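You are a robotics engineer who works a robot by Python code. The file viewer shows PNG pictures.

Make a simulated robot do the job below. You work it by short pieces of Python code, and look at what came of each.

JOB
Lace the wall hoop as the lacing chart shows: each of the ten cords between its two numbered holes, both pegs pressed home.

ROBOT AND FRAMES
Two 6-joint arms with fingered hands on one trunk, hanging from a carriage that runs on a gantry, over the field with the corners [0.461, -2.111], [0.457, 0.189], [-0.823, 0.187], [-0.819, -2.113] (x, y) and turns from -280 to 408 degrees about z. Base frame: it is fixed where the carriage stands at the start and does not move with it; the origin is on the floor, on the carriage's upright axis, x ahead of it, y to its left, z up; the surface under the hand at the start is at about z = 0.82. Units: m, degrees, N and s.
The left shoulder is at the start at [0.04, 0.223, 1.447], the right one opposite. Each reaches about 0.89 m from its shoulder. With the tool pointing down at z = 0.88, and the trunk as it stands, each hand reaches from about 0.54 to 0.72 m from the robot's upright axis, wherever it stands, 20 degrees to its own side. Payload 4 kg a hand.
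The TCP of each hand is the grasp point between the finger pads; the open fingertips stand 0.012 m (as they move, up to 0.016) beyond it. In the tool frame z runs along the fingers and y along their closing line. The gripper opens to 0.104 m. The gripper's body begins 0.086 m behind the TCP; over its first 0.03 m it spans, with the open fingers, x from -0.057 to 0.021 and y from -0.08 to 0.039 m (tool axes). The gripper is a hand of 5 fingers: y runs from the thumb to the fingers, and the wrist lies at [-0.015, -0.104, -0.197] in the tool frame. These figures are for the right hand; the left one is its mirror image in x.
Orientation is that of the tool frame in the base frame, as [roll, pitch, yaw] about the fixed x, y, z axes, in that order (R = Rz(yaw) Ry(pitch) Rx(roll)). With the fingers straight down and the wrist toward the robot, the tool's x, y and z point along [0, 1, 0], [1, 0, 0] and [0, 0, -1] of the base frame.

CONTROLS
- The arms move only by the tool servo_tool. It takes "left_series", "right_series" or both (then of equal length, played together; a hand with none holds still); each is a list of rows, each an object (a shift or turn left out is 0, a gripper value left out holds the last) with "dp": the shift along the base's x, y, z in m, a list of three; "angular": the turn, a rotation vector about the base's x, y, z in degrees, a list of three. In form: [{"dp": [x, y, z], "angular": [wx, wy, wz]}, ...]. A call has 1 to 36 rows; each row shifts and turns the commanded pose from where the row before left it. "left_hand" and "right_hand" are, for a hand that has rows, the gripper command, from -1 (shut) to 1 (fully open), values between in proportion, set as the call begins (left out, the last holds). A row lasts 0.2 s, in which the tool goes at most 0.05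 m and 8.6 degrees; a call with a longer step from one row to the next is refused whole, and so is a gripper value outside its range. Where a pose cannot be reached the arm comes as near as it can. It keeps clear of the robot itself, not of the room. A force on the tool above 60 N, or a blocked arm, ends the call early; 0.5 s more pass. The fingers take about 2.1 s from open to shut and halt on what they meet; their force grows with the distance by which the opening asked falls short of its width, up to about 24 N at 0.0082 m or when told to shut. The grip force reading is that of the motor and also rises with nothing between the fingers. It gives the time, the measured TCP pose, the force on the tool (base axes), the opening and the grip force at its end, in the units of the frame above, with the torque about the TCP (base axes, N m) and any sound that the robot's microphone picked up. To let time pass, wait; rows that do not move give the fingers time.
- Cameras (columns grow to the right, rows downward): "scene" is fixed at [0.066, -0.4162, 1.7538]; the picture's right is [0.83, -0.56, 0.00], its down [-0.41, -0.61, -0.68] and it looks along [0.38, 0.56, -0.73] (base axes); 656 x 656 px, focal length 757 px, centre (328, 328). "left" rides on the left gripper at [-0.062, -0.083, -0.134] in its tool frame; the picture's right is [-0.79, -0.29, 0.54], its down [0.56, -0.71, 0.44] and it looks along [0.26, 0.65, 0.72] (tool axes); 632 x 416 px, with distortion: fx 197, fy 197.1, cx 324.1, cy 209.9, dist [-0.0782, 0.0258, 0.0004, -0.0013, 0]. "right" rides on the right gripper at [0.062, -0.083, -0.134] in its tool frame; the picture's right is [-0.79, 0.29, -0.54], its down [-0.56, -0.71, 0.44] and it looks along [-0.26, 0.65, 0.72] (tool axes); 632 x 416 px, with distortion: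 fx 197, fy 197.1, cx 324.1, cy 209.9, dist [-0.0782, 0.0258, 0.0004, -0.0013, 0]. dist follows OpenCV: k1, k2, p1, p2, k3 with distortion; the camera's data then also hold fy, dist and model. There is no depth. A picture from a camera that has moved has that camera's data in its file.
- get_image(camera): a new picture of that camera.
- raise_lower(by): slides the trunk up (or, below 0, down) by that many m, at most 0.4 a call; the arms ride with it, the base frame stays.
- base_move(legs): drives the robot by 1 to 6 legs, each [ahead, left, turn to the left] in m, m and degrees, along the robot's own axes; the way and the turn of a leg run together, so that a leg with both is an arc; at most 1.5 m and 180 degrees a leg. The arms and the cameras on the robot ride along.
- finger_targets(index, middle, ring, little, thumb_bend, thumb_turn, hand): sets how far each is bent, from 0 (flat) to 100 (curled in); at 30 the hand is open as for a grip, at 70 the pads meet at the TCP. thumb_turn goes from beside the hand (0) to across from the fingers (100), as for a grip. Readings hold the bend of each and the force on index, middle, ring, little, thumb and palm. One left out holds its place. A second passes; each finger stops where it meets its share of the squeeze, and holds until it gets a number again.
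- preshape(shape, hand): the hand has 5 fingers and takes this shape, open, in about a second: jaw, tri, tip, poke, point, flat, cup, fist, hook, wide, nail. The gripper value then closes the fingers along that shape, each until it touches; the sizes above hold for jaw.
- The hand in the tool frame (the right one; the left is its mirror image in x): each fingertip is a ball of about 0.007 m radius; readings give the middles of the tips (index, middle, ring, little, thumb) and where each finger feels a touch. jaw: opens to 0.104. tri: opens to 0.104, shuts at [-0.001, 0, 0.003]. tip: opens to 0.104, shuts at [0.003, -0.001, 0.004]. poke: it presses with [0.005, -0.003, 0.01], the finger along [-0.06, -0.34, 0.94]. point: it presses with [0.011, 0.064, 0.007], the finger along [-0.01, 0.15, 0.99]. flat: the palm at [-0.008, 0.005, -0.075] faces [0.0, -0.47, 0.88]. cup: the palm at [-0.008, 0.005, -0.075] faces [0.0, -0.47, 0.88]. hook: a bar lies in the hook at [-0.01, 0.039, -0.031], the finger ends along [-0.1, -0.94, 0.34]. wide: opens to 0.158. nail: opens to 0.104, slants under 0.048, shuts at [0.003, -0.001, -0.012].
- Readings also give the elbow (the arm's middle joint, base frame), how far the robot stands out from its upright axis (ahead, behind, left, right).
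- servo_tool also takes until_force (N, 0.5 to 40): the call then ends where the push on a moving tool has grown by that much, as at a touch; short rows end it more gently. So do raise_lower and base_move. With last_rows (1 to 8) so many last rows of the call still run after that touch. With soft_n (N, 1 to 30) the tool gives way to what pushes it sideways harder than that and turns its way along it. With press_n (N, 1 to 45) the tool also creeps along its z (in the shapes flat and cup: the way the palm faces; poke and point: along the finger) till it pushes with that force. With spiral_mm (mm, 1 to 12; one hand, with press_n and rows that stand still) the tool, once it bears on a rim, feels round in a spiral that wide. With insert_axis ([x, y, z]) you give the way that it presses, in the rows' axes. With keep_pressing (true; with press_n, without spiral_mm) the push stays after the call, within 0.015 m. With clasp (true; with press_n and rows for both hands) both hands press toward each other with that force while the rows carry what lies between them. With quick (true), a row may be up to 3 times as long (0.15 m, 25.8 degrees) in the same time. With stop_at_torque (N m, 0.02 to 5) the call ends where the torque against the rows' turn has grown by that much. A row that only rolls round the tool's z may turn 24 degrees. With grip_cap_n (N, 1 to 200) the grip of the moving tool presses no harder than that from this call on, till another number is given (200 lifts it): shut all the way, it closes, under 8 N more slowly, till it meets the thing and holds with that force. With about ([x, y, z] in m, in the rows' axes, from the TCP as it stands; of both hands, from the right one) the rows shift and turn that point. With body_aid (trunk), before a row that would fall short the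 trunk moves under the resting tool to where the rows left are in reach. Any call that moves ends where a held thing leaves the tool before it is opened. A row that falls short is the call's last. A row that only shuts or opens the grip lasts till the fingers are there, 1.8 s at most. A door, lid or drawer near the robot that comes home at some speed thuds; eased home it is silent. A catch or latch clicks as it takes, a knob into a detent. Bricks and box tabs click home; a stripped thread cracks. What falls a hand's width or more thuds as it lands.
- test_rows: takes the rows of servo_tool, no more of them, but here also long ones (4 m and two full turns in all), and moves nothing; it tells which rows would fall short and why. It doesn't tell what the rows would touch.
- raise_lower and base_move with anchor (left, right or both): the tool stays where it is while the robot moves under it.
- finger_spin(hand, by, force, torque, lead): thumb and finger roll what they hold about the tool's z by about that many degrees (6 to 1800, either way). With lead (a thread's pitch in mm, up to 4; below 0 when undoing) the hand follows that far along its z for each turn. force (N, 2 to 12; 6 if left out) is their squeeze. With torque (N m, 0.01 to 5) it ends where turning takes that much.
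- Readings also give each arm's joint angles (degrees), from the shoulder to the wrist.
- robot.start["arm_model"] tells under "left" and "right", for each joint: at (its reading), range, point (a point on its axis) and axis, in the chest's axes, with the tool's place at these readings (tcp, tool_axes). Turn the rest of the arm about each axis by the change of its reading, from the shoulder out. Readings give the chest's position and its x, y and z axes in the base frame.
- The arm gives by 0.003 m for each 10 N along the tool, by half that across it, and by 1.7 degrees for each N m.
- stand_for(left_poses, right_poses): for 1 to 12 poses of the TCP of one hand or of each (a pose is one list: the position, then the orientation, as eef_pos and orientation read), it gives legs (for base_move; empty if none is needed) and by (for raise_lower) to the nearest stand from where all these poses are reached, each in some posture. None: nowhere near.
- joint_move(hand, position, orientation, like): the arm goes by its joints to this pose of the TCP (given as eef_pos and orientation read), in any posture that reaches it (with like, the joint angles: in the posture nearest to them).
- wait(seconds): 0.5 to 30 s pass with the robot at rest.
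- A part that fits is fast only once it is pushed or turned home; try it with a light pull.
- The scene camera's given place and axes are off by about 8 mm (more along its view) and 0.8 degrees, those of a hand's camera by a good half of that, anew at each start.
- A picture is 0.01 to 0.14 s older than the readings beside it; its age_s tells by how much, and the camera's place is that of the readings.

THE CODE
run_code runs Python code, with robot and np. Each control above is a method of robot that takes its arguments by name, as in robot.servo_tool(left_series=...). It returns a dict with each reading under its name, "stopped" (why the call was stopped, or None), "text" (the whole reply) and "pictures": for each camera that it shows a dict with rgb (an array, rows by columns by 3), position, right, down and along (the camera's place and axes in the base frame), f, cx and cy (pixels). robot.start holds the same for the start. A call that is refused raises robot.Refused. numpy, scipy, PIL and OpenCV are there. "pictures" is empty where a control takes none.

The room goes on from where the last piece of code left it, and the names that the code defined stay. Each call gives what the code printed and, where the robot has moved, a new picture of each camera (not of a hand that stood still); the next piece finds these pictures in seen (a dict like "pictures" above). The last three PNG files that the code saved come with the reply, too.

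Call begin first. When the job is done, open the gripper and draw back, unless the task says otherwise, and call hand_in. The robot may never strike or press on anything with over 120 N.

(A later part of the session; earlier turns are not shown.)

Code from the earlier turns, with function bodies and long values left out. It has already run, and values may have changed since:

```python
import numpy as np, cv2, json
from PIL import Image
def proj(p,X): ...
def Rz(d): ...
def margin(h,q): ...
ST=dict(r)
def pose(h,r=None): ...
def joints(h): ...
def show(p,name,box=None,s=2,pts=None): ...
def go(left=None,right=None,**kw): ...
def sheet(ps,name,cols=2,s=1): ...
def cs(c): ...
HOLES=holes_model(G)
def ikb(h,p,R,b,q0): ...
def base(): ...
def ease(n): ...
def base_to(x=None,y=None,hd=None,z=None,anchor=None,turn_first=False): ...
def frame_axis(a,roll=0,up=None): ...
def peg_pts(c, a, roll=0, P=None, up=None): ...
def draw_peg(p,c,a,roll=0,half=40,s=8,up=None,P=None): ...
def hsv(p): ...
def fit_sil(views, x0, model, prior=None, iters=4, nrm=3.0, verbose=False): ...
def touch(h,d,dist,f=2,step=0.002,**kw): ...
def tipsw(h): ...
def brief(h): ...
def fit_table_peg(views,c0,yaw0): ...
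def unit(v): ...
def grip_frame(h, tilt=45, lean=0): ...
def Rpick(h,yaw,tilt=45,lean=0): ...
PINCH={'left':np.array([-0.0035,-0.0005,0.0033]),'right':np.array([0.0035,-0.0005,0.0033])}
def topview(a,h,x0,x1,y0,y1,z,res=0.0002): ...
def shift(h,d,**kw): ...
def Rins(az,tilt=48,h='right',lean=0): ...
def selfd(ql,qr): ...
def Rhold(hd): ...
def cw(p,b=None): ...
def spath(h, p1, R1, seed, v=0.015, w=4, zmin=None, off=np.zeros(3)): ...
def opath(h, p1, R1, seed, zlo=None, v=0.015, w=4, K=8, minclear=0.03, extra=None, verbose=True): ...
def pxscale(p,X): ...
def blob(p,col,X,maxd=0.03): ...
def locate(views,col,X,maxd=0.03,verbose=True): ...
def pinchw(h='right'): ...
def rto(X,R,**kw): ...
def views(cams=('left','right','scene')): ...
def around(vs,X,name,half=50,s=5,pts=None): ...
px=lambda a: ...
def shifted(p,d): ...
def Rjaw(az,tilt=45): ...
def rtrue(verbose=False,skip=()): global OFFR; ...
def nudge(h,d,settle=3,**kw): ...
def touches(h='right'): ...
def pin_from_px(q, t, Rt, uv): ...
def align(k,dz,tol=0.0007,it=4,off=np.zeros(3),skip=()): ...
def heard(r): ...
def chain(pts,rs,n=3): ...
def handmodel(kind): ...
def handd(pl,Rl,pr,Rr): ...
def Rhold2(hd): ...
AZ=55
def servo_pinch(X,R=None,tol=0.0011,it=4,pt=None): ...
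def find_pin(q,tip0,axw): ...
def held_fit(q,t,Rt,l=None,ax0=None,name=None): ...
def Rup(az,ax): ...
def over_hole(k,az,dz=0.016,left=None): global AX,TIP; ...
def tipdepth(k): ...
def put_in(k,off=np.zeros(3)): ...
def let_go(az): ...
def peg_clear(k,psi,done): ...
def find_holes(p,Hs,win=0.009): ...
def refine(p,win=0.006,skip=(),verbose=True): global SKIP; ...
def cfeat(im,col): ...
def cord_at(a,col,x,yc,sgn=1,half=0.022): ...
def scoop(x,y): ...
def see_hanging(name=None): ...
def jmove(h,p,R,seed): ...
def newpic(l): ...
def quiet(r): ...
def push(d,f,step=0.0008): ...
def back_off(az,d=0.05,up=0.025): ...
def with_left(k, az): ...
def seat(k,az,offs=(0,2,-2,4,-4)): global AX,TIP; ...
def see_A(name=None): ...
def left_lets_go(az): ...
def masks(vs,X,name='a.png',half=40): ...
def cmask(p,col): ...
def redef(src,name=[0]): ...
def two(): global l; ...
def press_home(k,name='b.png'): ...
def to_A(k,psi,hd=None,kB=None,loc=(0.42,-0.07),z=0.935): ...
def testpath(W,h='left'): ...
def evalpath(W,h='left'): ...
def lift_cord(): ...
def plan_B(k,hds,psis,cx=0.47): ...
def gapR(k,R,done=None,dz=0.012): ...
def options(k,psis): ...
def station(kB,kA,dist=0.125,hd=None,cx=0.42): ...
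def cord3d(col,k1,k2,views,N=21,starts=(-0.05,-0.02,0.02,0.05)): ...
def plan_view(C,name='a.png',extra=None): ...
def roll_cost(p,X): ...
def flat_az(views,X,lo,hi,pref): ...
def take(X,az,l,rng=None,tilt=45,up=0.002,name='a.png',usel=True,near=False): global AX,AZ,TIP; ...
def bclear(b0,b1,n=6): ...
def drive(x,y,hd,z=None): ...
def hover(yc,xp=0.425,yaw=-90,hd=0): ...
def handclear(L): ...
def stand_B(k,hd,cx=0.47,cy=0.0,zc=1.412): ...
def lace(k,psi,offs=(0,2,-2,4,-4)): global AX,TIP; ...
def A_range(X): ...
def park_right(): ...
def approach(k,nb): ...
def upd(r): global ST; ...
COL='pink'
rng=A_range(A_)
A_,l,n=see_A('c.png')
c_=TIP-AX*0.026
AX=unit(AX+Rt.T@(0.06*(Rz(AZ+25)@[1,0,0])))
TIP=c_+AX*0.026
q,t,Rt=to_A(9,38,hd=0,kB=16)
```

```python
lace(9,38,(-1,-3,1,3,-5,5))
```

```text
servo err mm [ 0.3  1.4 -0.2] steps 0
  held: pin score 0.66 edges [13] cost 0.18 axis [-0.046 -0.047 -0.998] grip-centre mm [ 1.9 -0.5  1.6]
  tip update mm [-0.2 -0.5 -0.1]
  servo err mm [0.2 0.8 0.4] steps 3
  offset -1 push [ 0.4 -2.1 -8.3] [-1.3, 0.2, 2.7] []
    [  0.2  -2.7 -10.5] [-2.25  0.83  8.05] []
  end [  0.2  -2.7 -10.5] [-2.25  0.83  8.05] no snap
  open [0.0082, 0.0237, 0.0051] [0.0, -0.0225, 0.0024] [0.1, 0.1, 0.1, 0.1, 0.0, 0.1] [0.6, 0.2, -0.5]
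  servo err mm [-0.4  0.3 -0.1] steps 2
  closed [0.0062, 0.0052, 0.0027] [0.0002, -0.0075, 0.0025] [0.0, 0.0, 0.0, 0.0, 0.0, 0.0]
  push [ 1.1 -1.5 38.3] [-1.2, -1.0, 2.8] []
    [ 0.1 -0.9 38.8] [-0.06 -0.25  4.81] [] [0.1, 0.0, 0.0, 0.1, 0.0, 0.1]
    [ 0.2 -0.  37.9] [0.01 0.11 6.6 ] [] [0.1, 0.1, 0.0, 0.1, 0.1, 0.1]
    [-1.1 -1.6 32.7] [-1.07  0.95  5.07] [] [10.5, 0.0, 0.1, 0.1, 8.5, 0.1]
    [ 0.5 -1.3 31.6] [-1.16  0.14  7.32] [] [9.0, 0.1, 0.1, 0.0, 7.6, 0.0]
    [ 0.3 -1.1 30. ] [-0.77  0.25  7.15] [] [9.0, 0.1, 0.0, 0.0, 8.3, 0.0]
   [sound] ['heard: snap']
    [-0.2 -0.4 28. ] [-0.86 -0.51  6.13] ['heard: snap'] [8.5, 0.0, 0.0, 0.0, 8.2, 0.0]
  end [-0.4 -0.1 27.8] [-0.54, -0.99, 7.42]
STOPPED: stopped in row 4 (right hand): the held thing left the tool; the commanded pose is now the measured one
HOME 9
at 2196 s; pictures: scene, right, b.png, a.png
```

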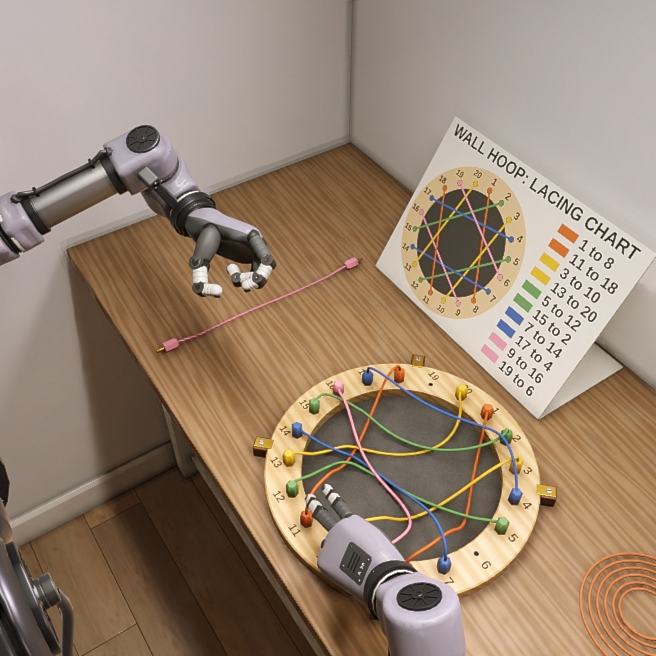

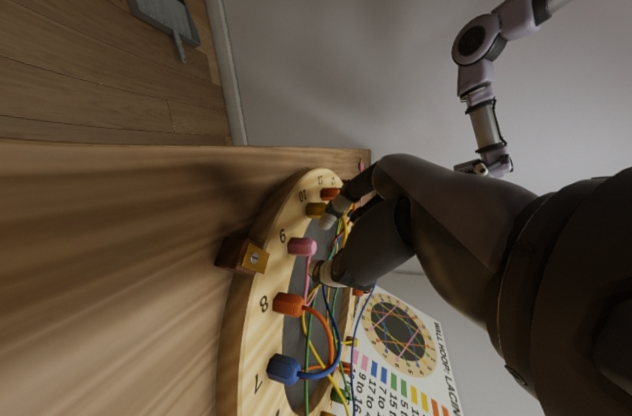

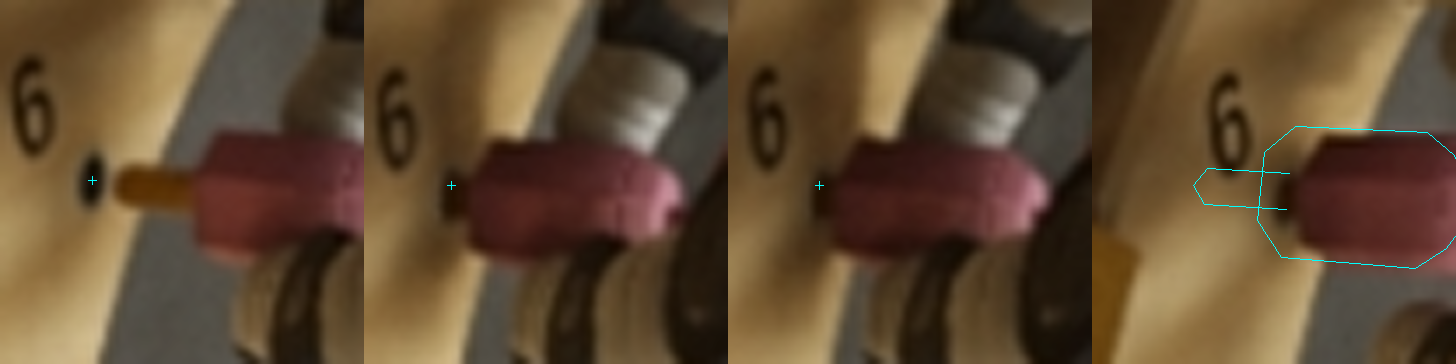

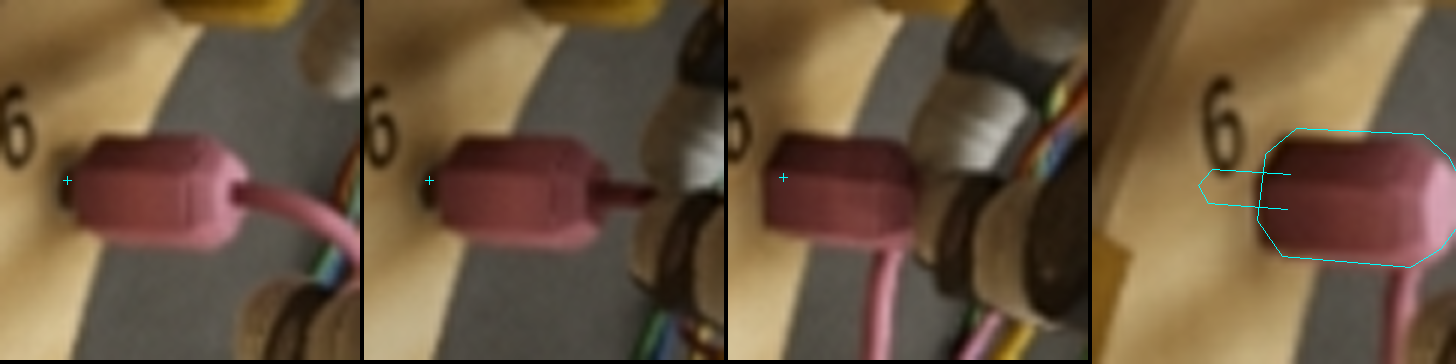

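```python
back_off(38,d=0.005,up=0.07); park_right()
print([(a,round(gapR(19,Rins(a,45),dz=0.019)*1000)) for a in range(-30,60,5)])
for hd in (-10,0,10,20,30):
    b=[0.12,0.183,hd,1.41]; loc=Rz(-hd)[:2,:2]@(HOLES[18][:2]-b[:2]); o=[]
    for psi in (-20,-10,0,10,20,30):
        R=Rins(psi,45); q_,ok,c,Rc=ikb('right',HOLES[18]+[0,0,0.05]-R@PINCH['right'],R,b,[5,3,75,-112,60,32]); o.append((psi,ok,round(margin('right',q_)),int(q_[1]),int(q_[4])))
    print(hd,loc.round(3),o)
a=hover(0.438)
print(cord_at(a,COL,0.425,0.438,-1),joints('left'),tipsw('left')[[0,4]],ST['left_grip_width'])
Image.fromarray(topview(a,'left',0.29,0.50,0.36,0.51,0.8225,0.0003)).save('a.png')
```

```text
[(-30, 21), (-25, 19), (-20, 16), (-15, 13), (-10, 11), (-5, 9), (0, 7), (5, 6), (10, 4), (15, 4), (20, 3), (25, 4), (30, 4), (35, 2), (40, 0), (45, -1), (50, -2), (55, -2)]
-10 [0.494 0.026] [(-20, False, 0, -8, 32), (-10, False, 0, -8, 41), (0, False, 0, -8, 49), (10, False, 0, -8, 58), (20, True, 2, -6, 67), (30, True, 3, -4, 75)]
0 [ 0.491 -0.06 ] [(-20, False, 0, -8, 27), (-10, True, 2, -6, 35), (0, True, 5, -2, 43), (10, True, 8, 0, 52), (20, True, 10, 2, 61), (30, True, 12, 3, 70)]
10 [ 0.473 -0.145] [(-20, True, 8, 0, 23), (-10, True, 11, 3, 27), (0, True, 14, 6, 35), (10, True, 17, 8, 44), (20, True, 19, 11, 53), (30, True, 21, 12, 63)]
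20 [ 0.441 -0.225] [(-20, False, 0, 11, 22), (-10, True, 22, 14, 19), (0, True, 24, 15, 24), (10, True, 26, 18, 32), (20, True, 28, 20, 42), (30, True, 30, 22, 53)]
30 [ 0.395 -0.298] [(-20, True, 3, -4, -19), (-10, False, 29, 21, 2), (0, True, 33, 24, 11), (10, True, 34, 25, 19), (20, True, 37, 28, 29), (30, True, 39, 31, 40)]
  drive clearance (0.12008582377580085, 'wally', 4, 'left') 
base [-0.013   0.1394  0.3     1.4163]
left opath n 15 margin 16 clear 0.107 table 17 zmin 0.900 x 0.39..0.44 [ 13.  20.  88.  57. -99. -84.]
(0.4364, 2.4, 51) [ 13.9  17.2  77.6  53.6 -93.6 -92. ] [[0.4189 0.4261 0.8632]
 [0.4251 0.4541 0.8657]] 0.013
at 2209 s; pictures: scene, right, left, a.png
```

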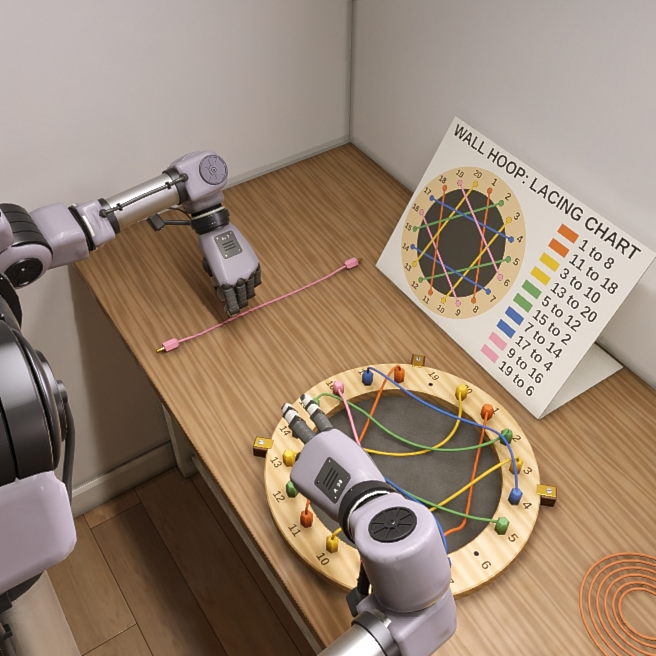

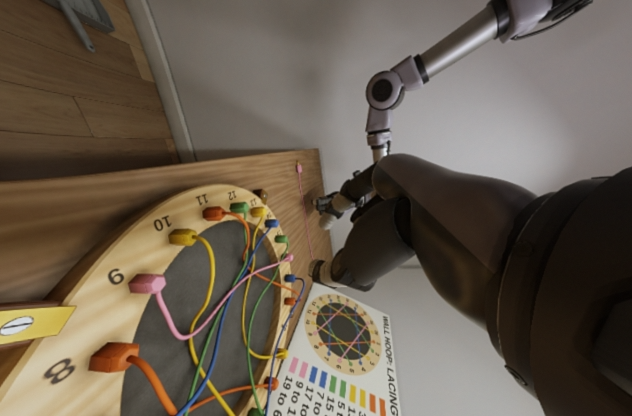

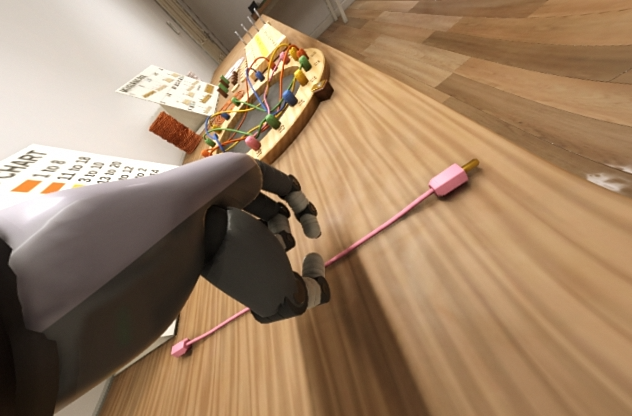

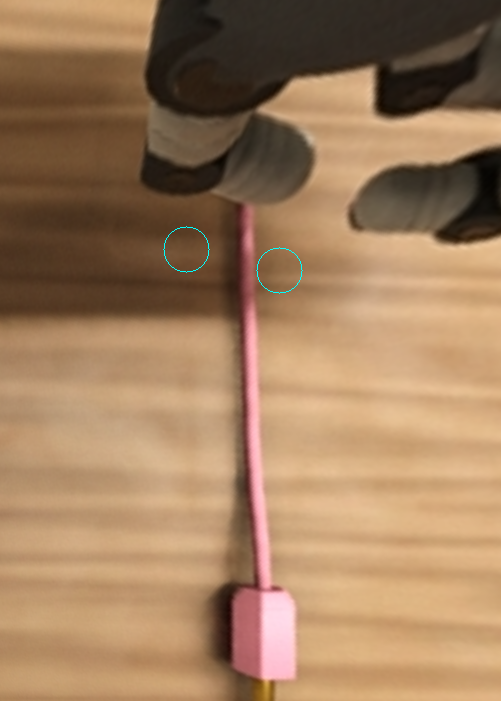

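```python
scoop(0.425,0.4364); print(joints('left'),pose('left')[0])
plan_B(6,(-25,-30),(-5,0,5,10))
```

```text
down [[0.4213, 0.4216, 0.8267], [0.4279, 0.4487, 0.8283]] [2.3, 0.0, 0.0, 0.0, 0.9, 0.1]
  lifted [-0.0057, 0.0031, -0.012] [0.0001, -0.0083, -0.0128]
[ 14.5  16.4  75.7  52.7 -92.8 -93. ] [0.428  0.4357 0.8454]
-25 -5 [0.47 0.  ] gap 0.0212 [(True, 2, 0.026, [1, -6, 69, -116, 56, 34]), (True, 2, 0.109, [-1, -6, 87, -125, 65, 50])]
-25 0 [0.47 0.  ] gap 0.0186 [(True, 4, 0.026, [3, -4, 67, -116, 61, 32]), (True, 3, 0.109, [1, -5, 85, -123, 69, 47])]
-25 5 [0.47 0.  ] gap 0.0164 [(True, 4, 0.026, [6, -4, 64, -116, 65, 29]), (True, 4, 0.107, [4, -4, 82, -121, 73, 45])]
-25 10 [0.47 0.  ] gap 0.0147 [(True, 5, 0.026, [8, -3, 61, -116, 70, 27]), (True, 5, 0.103, [6, -3, 79, -120, 77, 42])]
-30 -5 [0.47 0.  ] gap 0.0212 [(True, 4, 0.026, [3, -4, 67, -116, 61, 32]), (True, 3, 0.109, [1, -5, 85, -123, 69, 47])]
-30 0 [0.47 0.  ] gap 0.0186 [(True, 4, 0.026, [6, -4, 64, -116, 65, 29]), (True, 4, 0.109, [4, -4, 82, -121, 73, 45])]
-30 5 [0.47 0.  ] gap 0.0164 [(True, 5, 0.026, [8, -3, 61, -116, 70, 27]), (True, 5, 0.107, [6, -3, 79, -120, 77, 42])]
-30 10 [0.47 0.  ] gap 0.0147 [(True, 6, 0.026, [11, -2, 57, -116, 74, 24]), (True, 6, 0.103, [9, -2, 76, -119, 82, 39])]
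at 2218 s; pictures: scene, left
```

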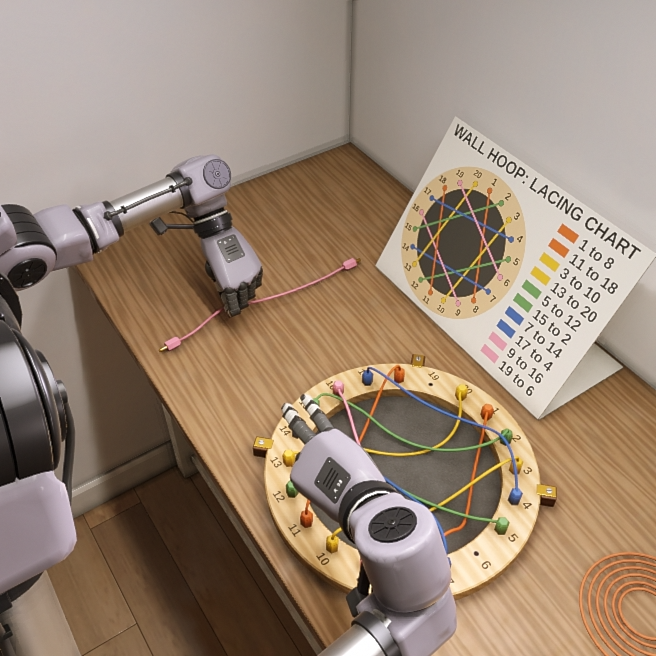

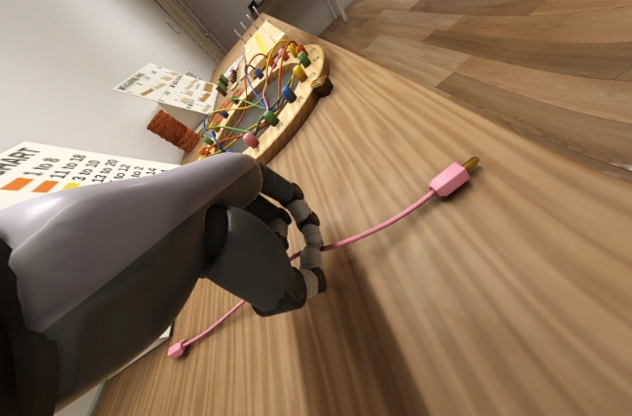

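```python
go(right=(cw([0.34,-0.15,1.02]),None),v=0.02)
lift_cord()
OFFB=np.array([0.012,0.003,-0.243]); OFFA=np.array([-0.02,0.008,-0.094])
stand_B(6,-28)
B,A_,l=see_hanging('a.png')
```

```text
lift path (True, 23, 0.083, array([ 15.,  31., 119.,  64., -91.,  11.]))
OFF left [ 0.0014 -0.0018  0.0027] [-0.2 -0.1 -0.3] []
left opath n 16 margin 14 clear 0.148 wally 4 zmin 1.125 x 0.43..0.47 [  25.   14.   99.  101. -101.   12.]
  drive clearance (0.10150513543691171, 'chart', 10, 'left') 
base [  0.0658   0.0865 -28.3      1.448 ]
  hole in chest frame [0.4699 0.0064] [  27.   -4.   97.   83. -104.   13.] [ 0.465  -0.1334  1.1853]
[('left', None), ('right', ([304.4, 275.6], 424)), ('scene', ([485.8, 495.5], 335))]
  -> [ 0.5135 -0.1177  0.9212] [7.8, 13.1]
[('left', ([287.6, 333.7], 333)), ('right', None), ('scene', ([477.6, 444.2], 359))]
  -> [ 0.4526 -0.1144  1.0928] [0.6, 0.5]
  offsets [ 0.0352  0.0368 -0.2641] [-0.0199  0.0108 -0.0925]
at 2244 s; pictures: scene, right, left, a.png
```

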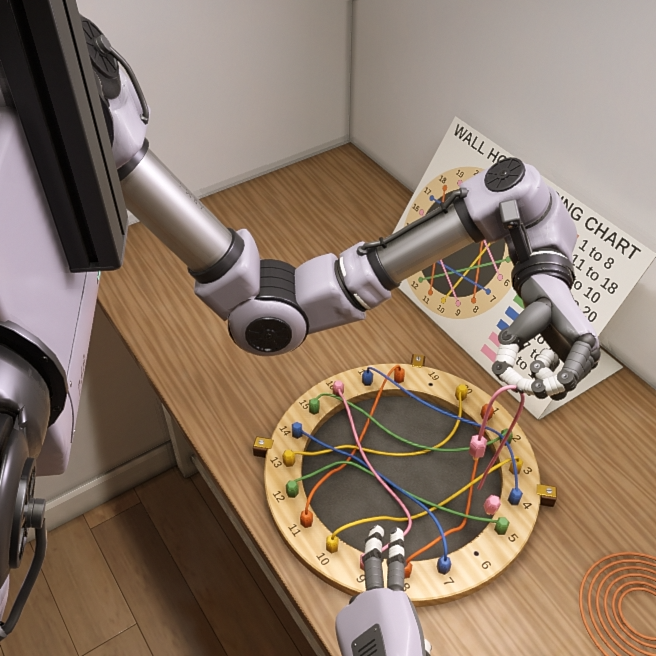

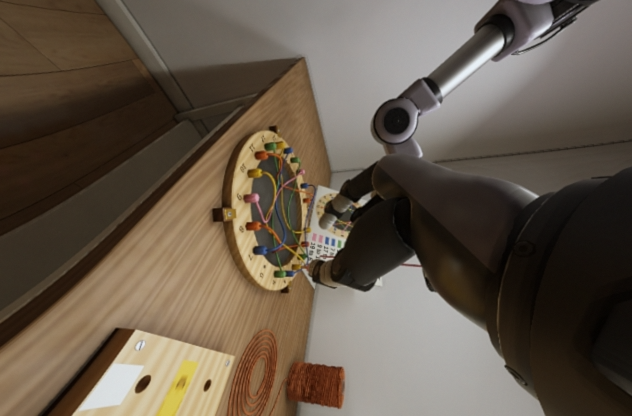

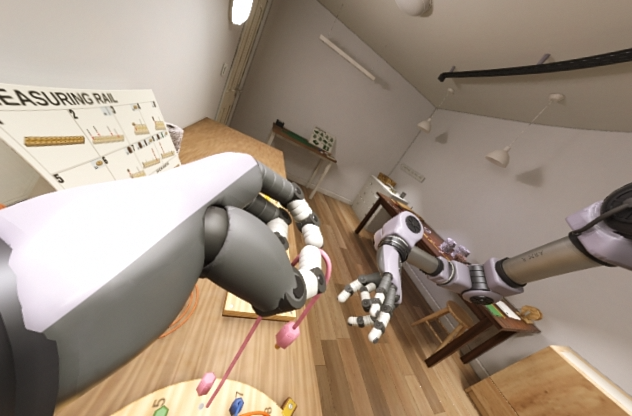

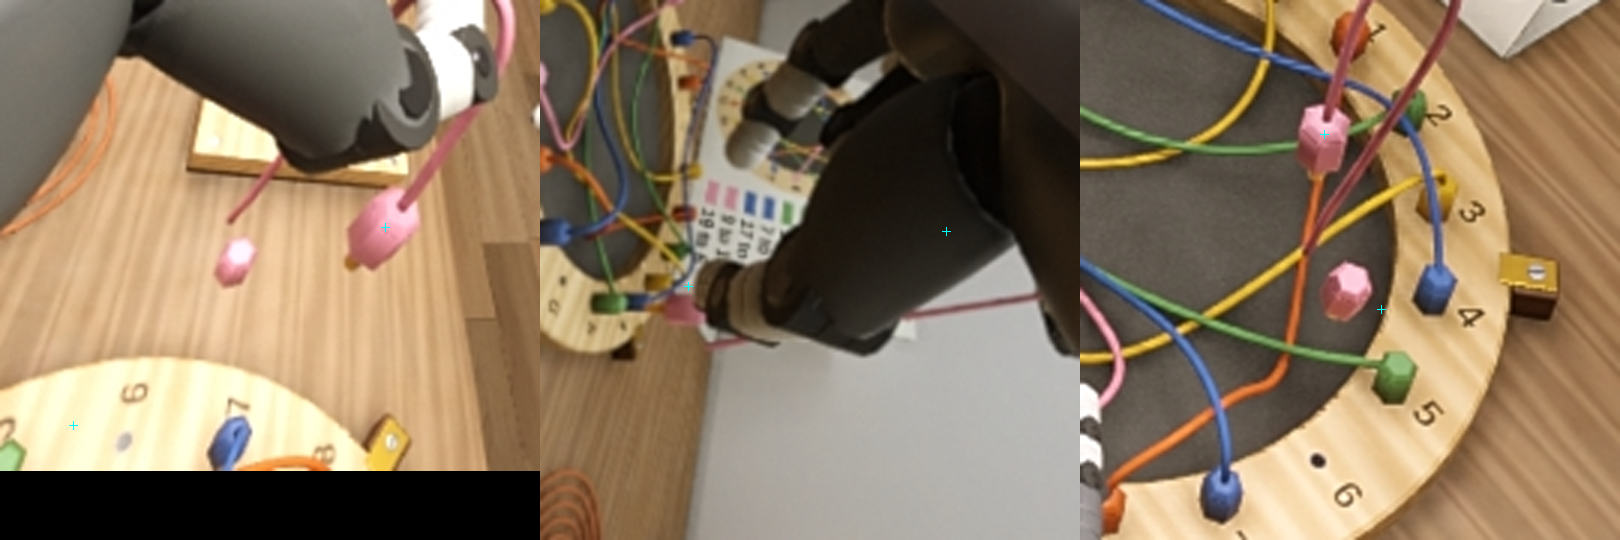

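```python
ims=[];ims2=[]; pl=pose('left')[0]; X=pl+[0.01,0,-0.22]
for i in range(6):
    r=upd(robot.wait(seconds=0.5)); print(ST['left_mean force'],ST['left_contact_force'],ST['left_finger forces'])
    for cam,L_ in (('scene',ims),('left',ims2)):
        p=cs(cam); u=proj(p,X)[0]; u[1]=min(u[1],p['rgb'].shape[0]-61); L_.append(show(p,None,np.r_[u-60,u+60],2.5))
sheet(ims+ims2,'a.png',6)
```

```text
[-0.43, -0.01, -0.27] [-0.1, -0.7, 0.7] [0.0, 0.2, 0.0, 0.0, 0.0, 0.0]
[0.18, 0.09, -0.11] [0.6, -0.1, -0.2] [0.0, 0.1, 0.0, 0.0, 0.0, 0.1]
[0.21, -0.22, -0.54] [0.8, 0.9, -1.0] [0.0, 0.0, 0.0, 0.1, 0.0, 0.0]
[-0.08, -0.17, 0.14] [0.8, 0.0, -0.6] [0.1, 0.0, 0.1, 0.1, 0.0, 0.0]
[0.05, 0.43, 0.03] [0.1, -0.6, -0.7] [0.0, 0.0, 0.1, 0.0, 0.0, 0.1]
[0.09, 0.13, -0.12] [0.3, 0.4, -0.9] [0.0, 0.0, 0.0, 0.0, 0.0, 0.0]
at 2255 s; pictures: scene, a.png
```

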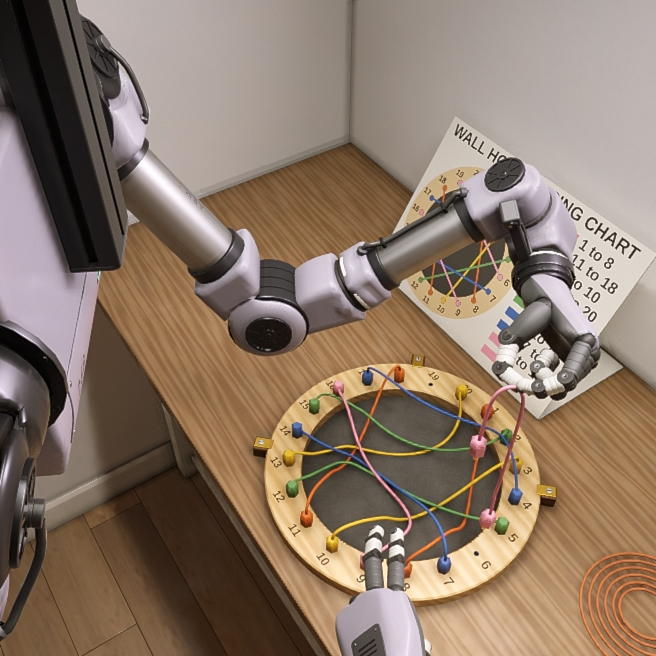

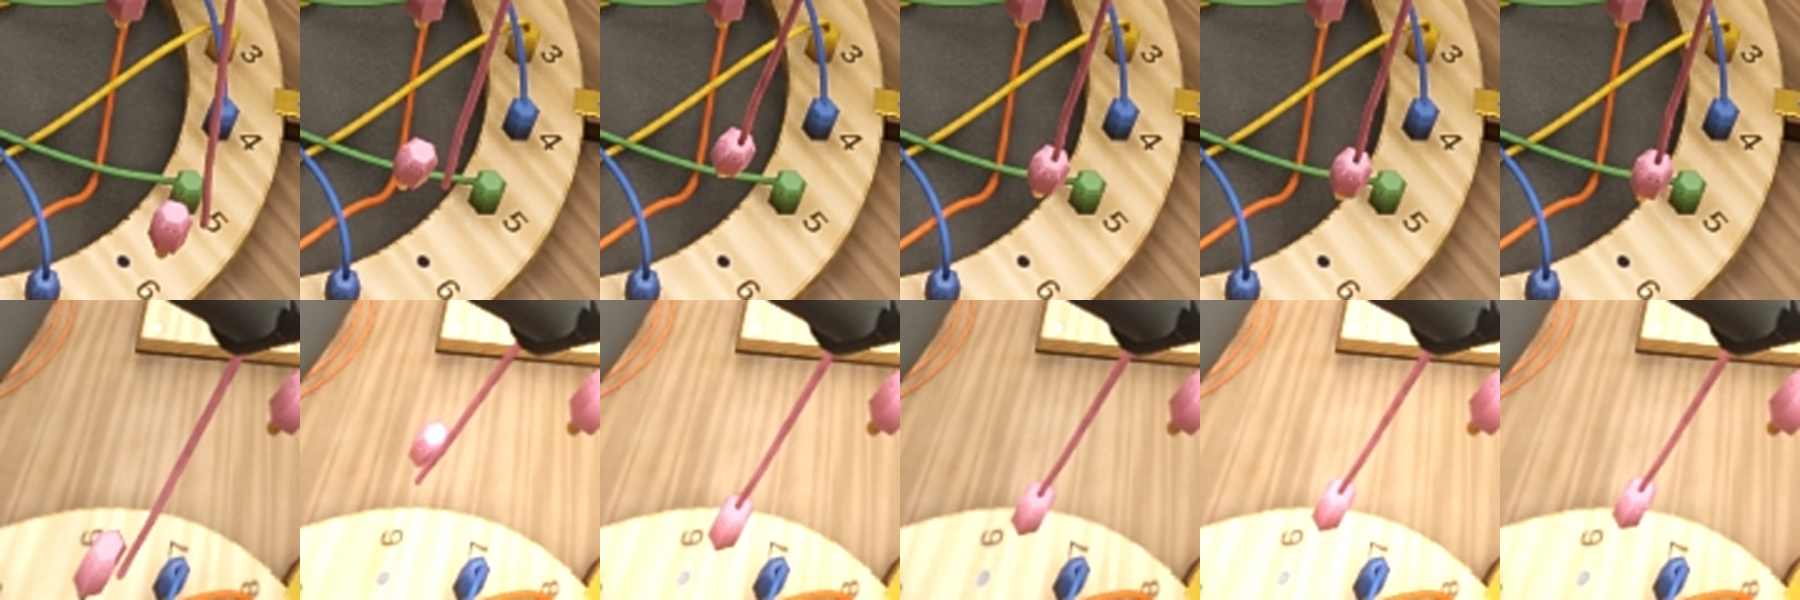

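```python
upd(robot.wait(seconds=2))
B,A_,l=see_hanging('c.png'); B,e=locate([l,cs('scene')],COL,pose('left')[0]+Rz(base()[2])@OFFB,0.02); assert max(e)<1.2
OFFA=Rz(-base()[2])@(A_-pose('left')[0]); hd=base()[2]
take(B,hd+35,l,rng=(hd+20,hd+70),usel=False)
options(6,(-5,0,5,10))
```

```text
[('left', ([221.9, 373.1], 258)), ('right', ([305.0, 268.5], 110)), ('scene', ([488.1, 517.7], 345))]
  -> [ 0.4793 -0.1363  0.9364] [3.2, 1.9, 3.8]
[('left', ([287.4, 333.9], 325)), ('right', None), ('scene', ([477.5, 444.5], 364))]
  -> [ 0.4522 -0.1151  1.0931] [0.9, 0.8]
  offsets [ 0.014   0.0042 -0.2489] [-0.0199  0.0101 -0.0922]
[('left', ([221.9, 373.1], 258)), ('scene', ([488.2, 517.6], 339))]
  -> [ 0.479  -0.1359  0.945 ] [0.6, 0.7]
  peg [ 0.4785 -0.1375  0.9422] moved mm [-0.5 -1.7 -2.7] [('left', 253), ('right', 433)]
   right [1.31 1.17 1.04 1.   1.01 1.03 1.03 1.02 1.11 1.31 1.42 1.39]
   corner at 15 -> approach 9.7
  hand gap 0.118
  servo err mm [ 0.2 -0.3  0.1] steps 1
  peg off by px 0.6121658418588771
  grip [12.1, 0.0, 0.0, 0.0, 12.0, 0.1] [0.0064, 0.0109, 0.0012] [-0.0002, -0.0144, 0.005] 0.01
  held: pin score 0.55 edges [15] cost 0.46 axis [-0.057  0.083 -0.995] grip-centre mm [ 1.8 -1.4  1.9]
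-5 True [   1.   -6.   69. -118.   56.   28.] 2 gap 0.0196 clear 0.029 hoop
0 True [   3.   -5.   66. -117.   61.   26.] 3 gap 0.0164 clear 0.029 hoop
5 True [   6.   -4.   63. -117.   65.   23.] 4 gap 0.0136 clear 0.029 hoop
10 True [   8.   -3.   60. -117.   69.   21.] 5 gap 0.0112 clear 0.029 hoop
at 2274 s; pictures: scene, right, c.png, a.png
```

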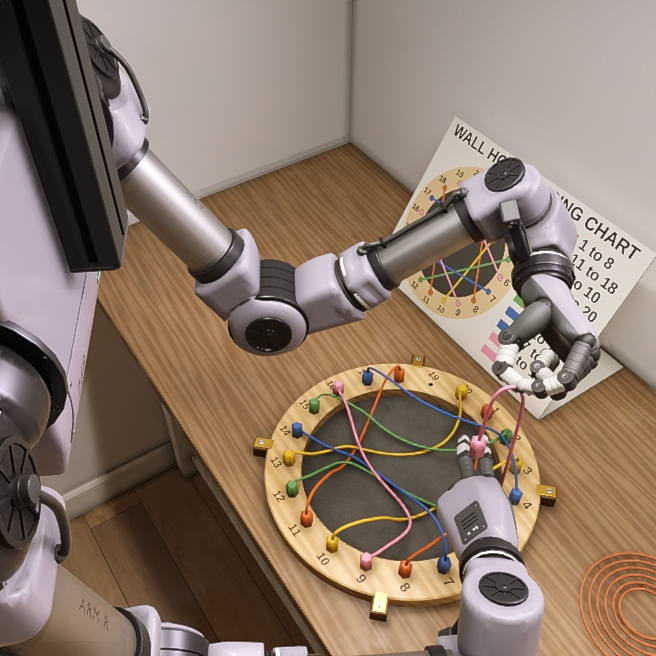

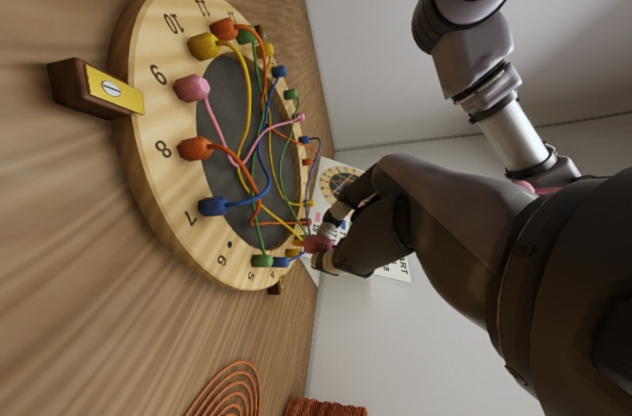

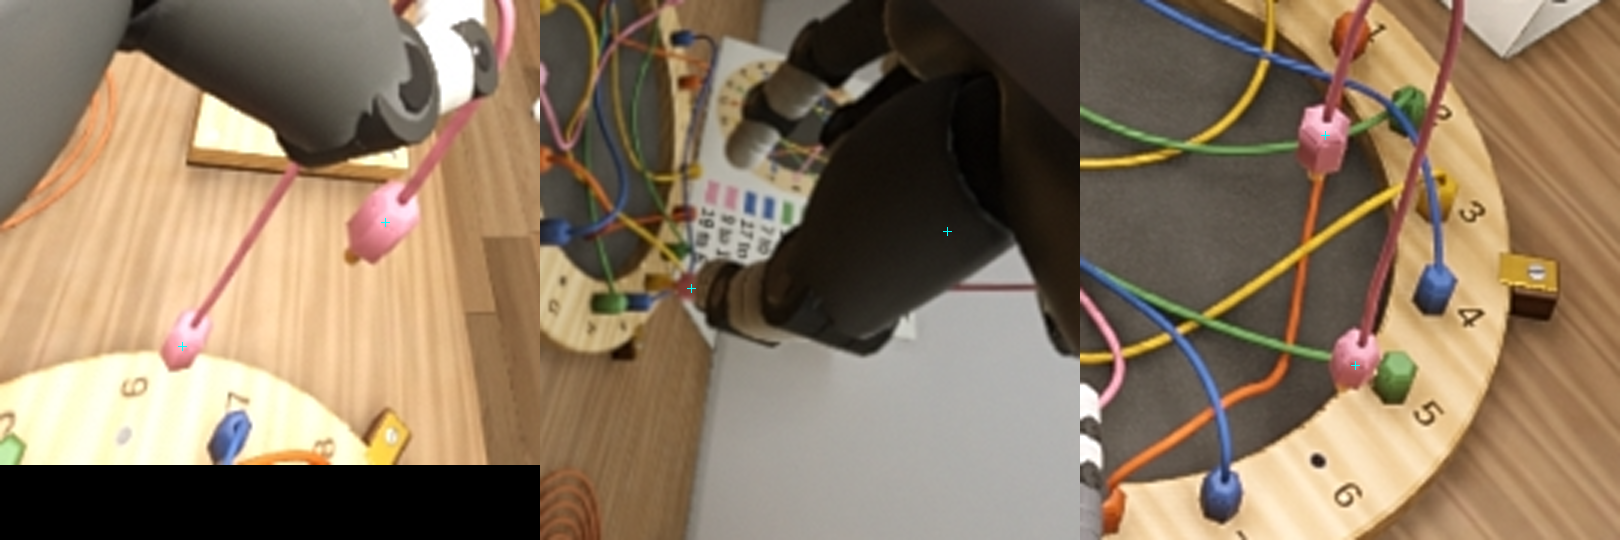

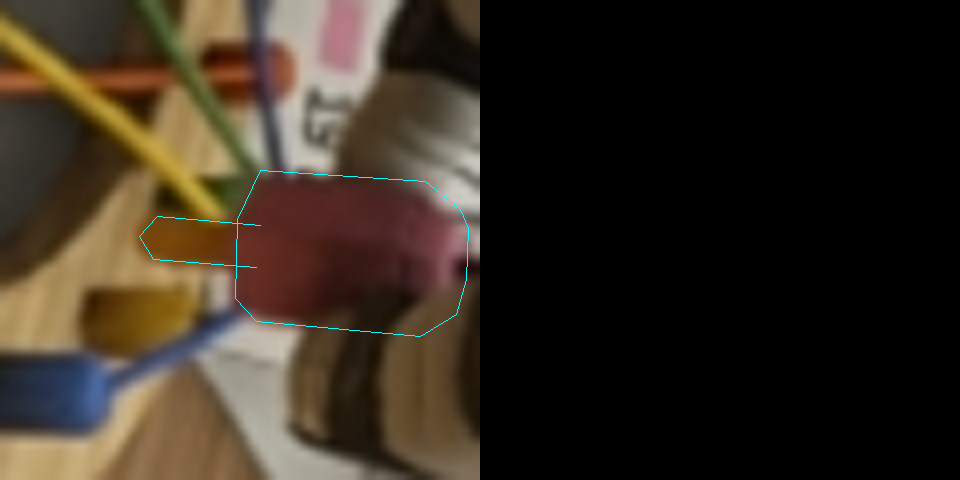

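```python
with_left(6,2)
approach(6,[5,6,7])
```

```text
right holes [6] shift [-0.1 -1.4 -0.8] res 0.06
  held: pin score 0.67 edges [14] cost 0.26 axis [ 0.041  0.048 -0.998] grip-centre mm [ 0.5 -1.8  4.1]
  tip-hole mm [ 1.8  2.8 15.8] [   3.   -5.   73. -120.   66.   31.]
  servo err mm [ 0.2 -0.1 -0.9] steps 2
  right holes [6] shift [ 0.1 -2.1 -0.9] res 0.04
  right holes [6] shift [-0.2 -1.6 -0.9] res 0.05
[-1.6 -0.7  7.1] [-0.08, 0.07, 0.36]
at 2282 s; pictures: scene, right, left, a.png
```

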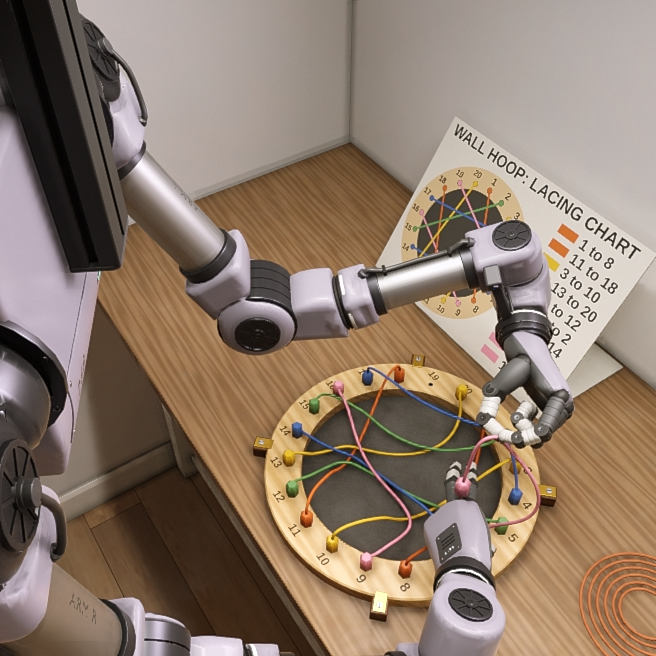

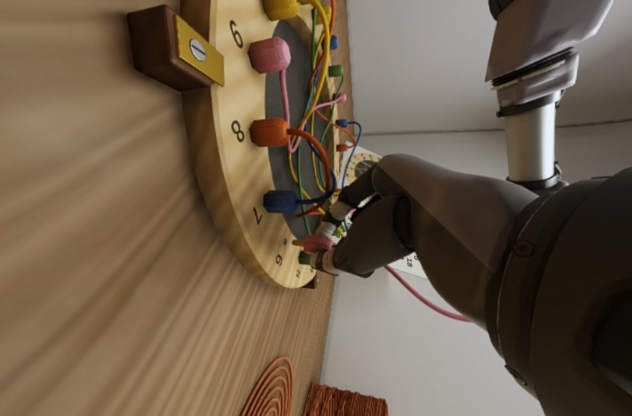

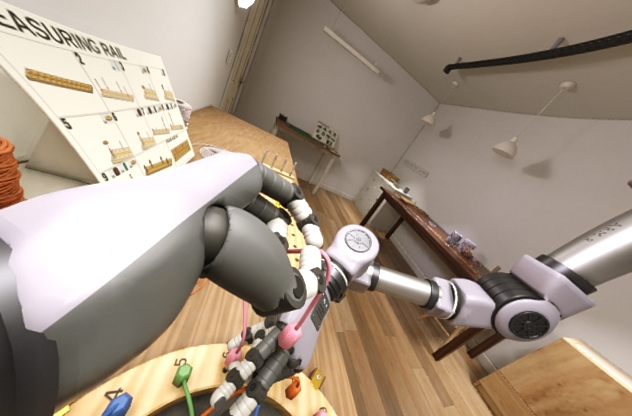

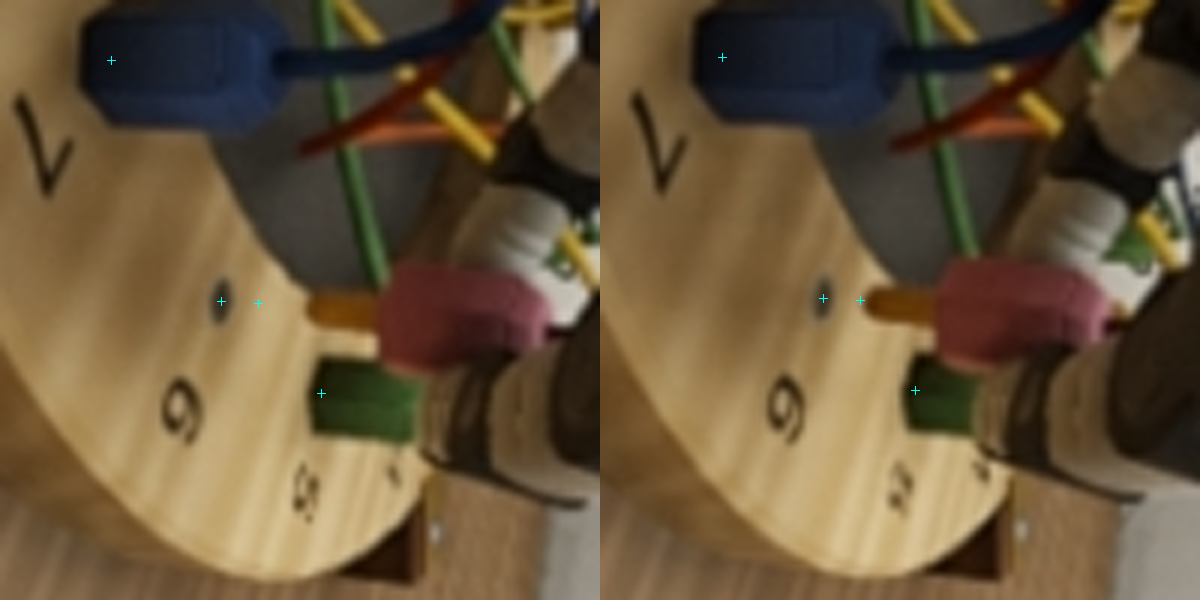

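```python
lace(6,2,(-1,-3,1,3,-5,5))
```

```text
servo err mm [ 0.6  0.9 -0.1] steps 1
  held: pin score 0.69 edges [15] cost 0.23 axis [ 0.007  0.048 -0.999] grip-centre mm [ 1.4 -1.   2.7]
  tip update mm [-1.5 -0.9  1.4]
  servo err mm [-0.2  0.1 -0.3] steps 1
  offset -1 push [-0.1 -0.6 -9.3] [0.2, -0.7, 1.3] []
    [  1.3   0.6 -13.3] [-1.18  0.83  9.15] []
  end [  1.3   0.6 -13.3] [-1.18  0.83  9.15] no snap
  open [0.0082, 0.0241, 0.0042] [0.0001, -0.0222, 0.0037] [0.1, 0.0, 0.0, 0.0, 0.1, 0.0] [0.4, 0.6, 0.0]
  servo err mm [ 0.5 -1.5 -0.8] steps 3
  closed [0.0057, 0.0069, 0.0024] [0.0003, -0.008, 0.0035] [0.0, 0.0, 0.0, 0.0, 0.0, 0.1]
  push [ 0.1 -0.9 32.1] [1.1, -0.2, 4.9] []
    [ 0.6  1.5 31.3] [1.05 2.79 4.55] [] [8.7, 0.0, 0.0, 0.0, 9.4, 0.0]
    [ 1.1  1.4 31. ] [1.32 2.39 9.92] [] [9.6, 0.0, 0.0, 0.1, 9.6, 0.0]
    [ 0.5  0.3 30.6] [ 0.87  2.69 10.83] [] [10.5, 0.0, 0.0, 0.0, 10.2, 0.1]
   [sound] ['heard: snap']
    [ 0.1  1.1 27.5] [ 0.97  1.82 10.12] ['heard: snap'] [9.1, 0.1, 0.0, 0.0, 10.1, 0.1]
  end [-0.1  0.8 26.6] [1.87, 2.85, 10.93]
STOPPED: stopped in row 5 (right hand): the held thing left the tool; the commanded pose is now the measured one
HOME 6
at 2330 s; pictures: scene, right, b.png, a.png
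```

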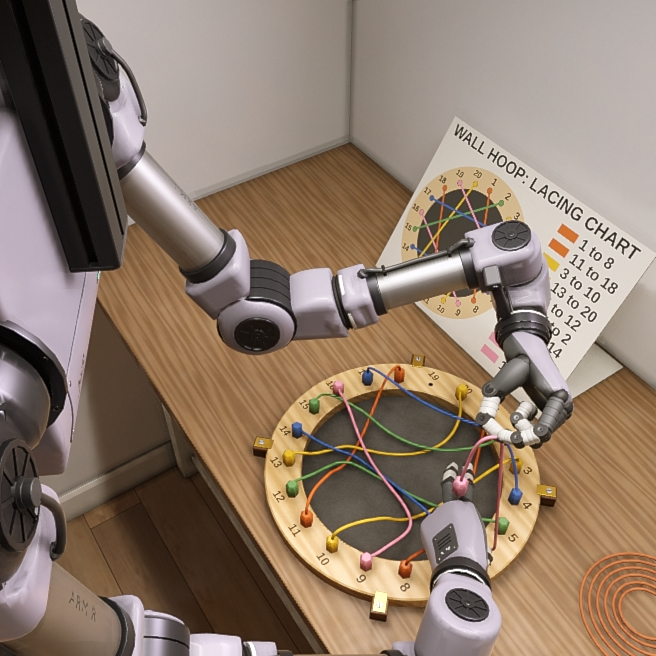

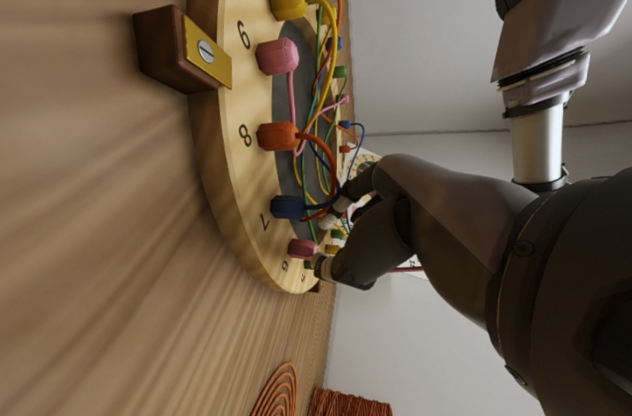

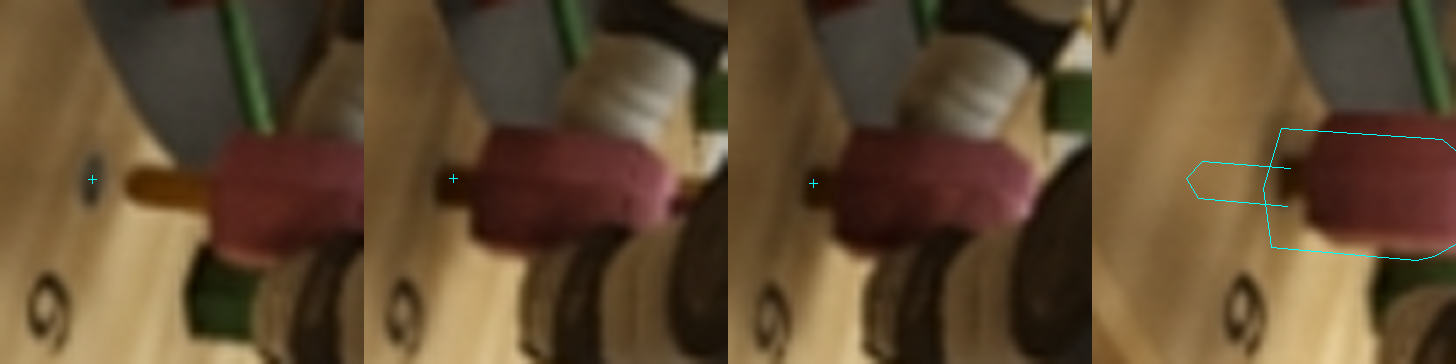

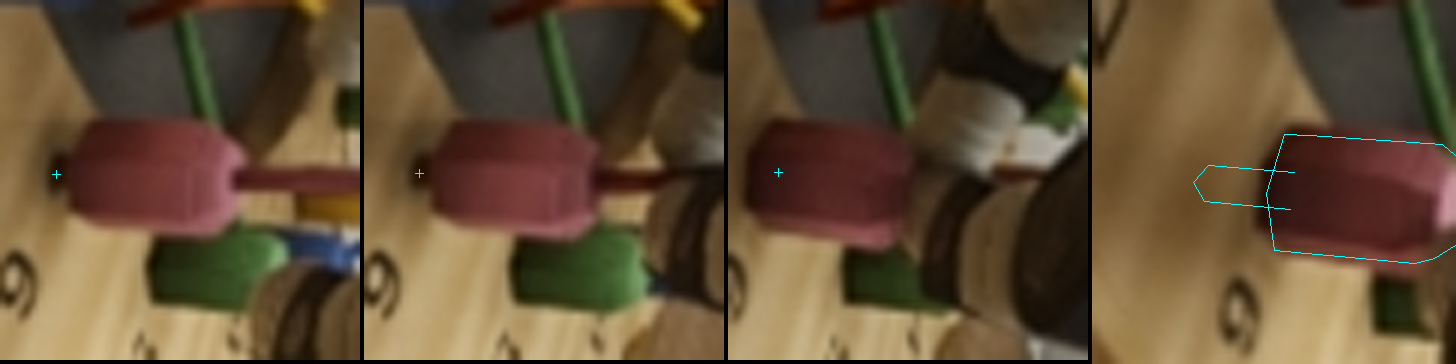

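```python
shift('right',[0,0,0.025],v=0.007,settle=0); back_off(2,d=0.06,up=0.025); upd(robot.wait(seconds=0.5))
q,t,Rt=rtrue(); around([q,cs('scene'),cs('left')],HOLES[5]+[0,0,0.03],'a.png',60,5)
```

```text
at 2339 s; pictures: scene, right, a.png
```

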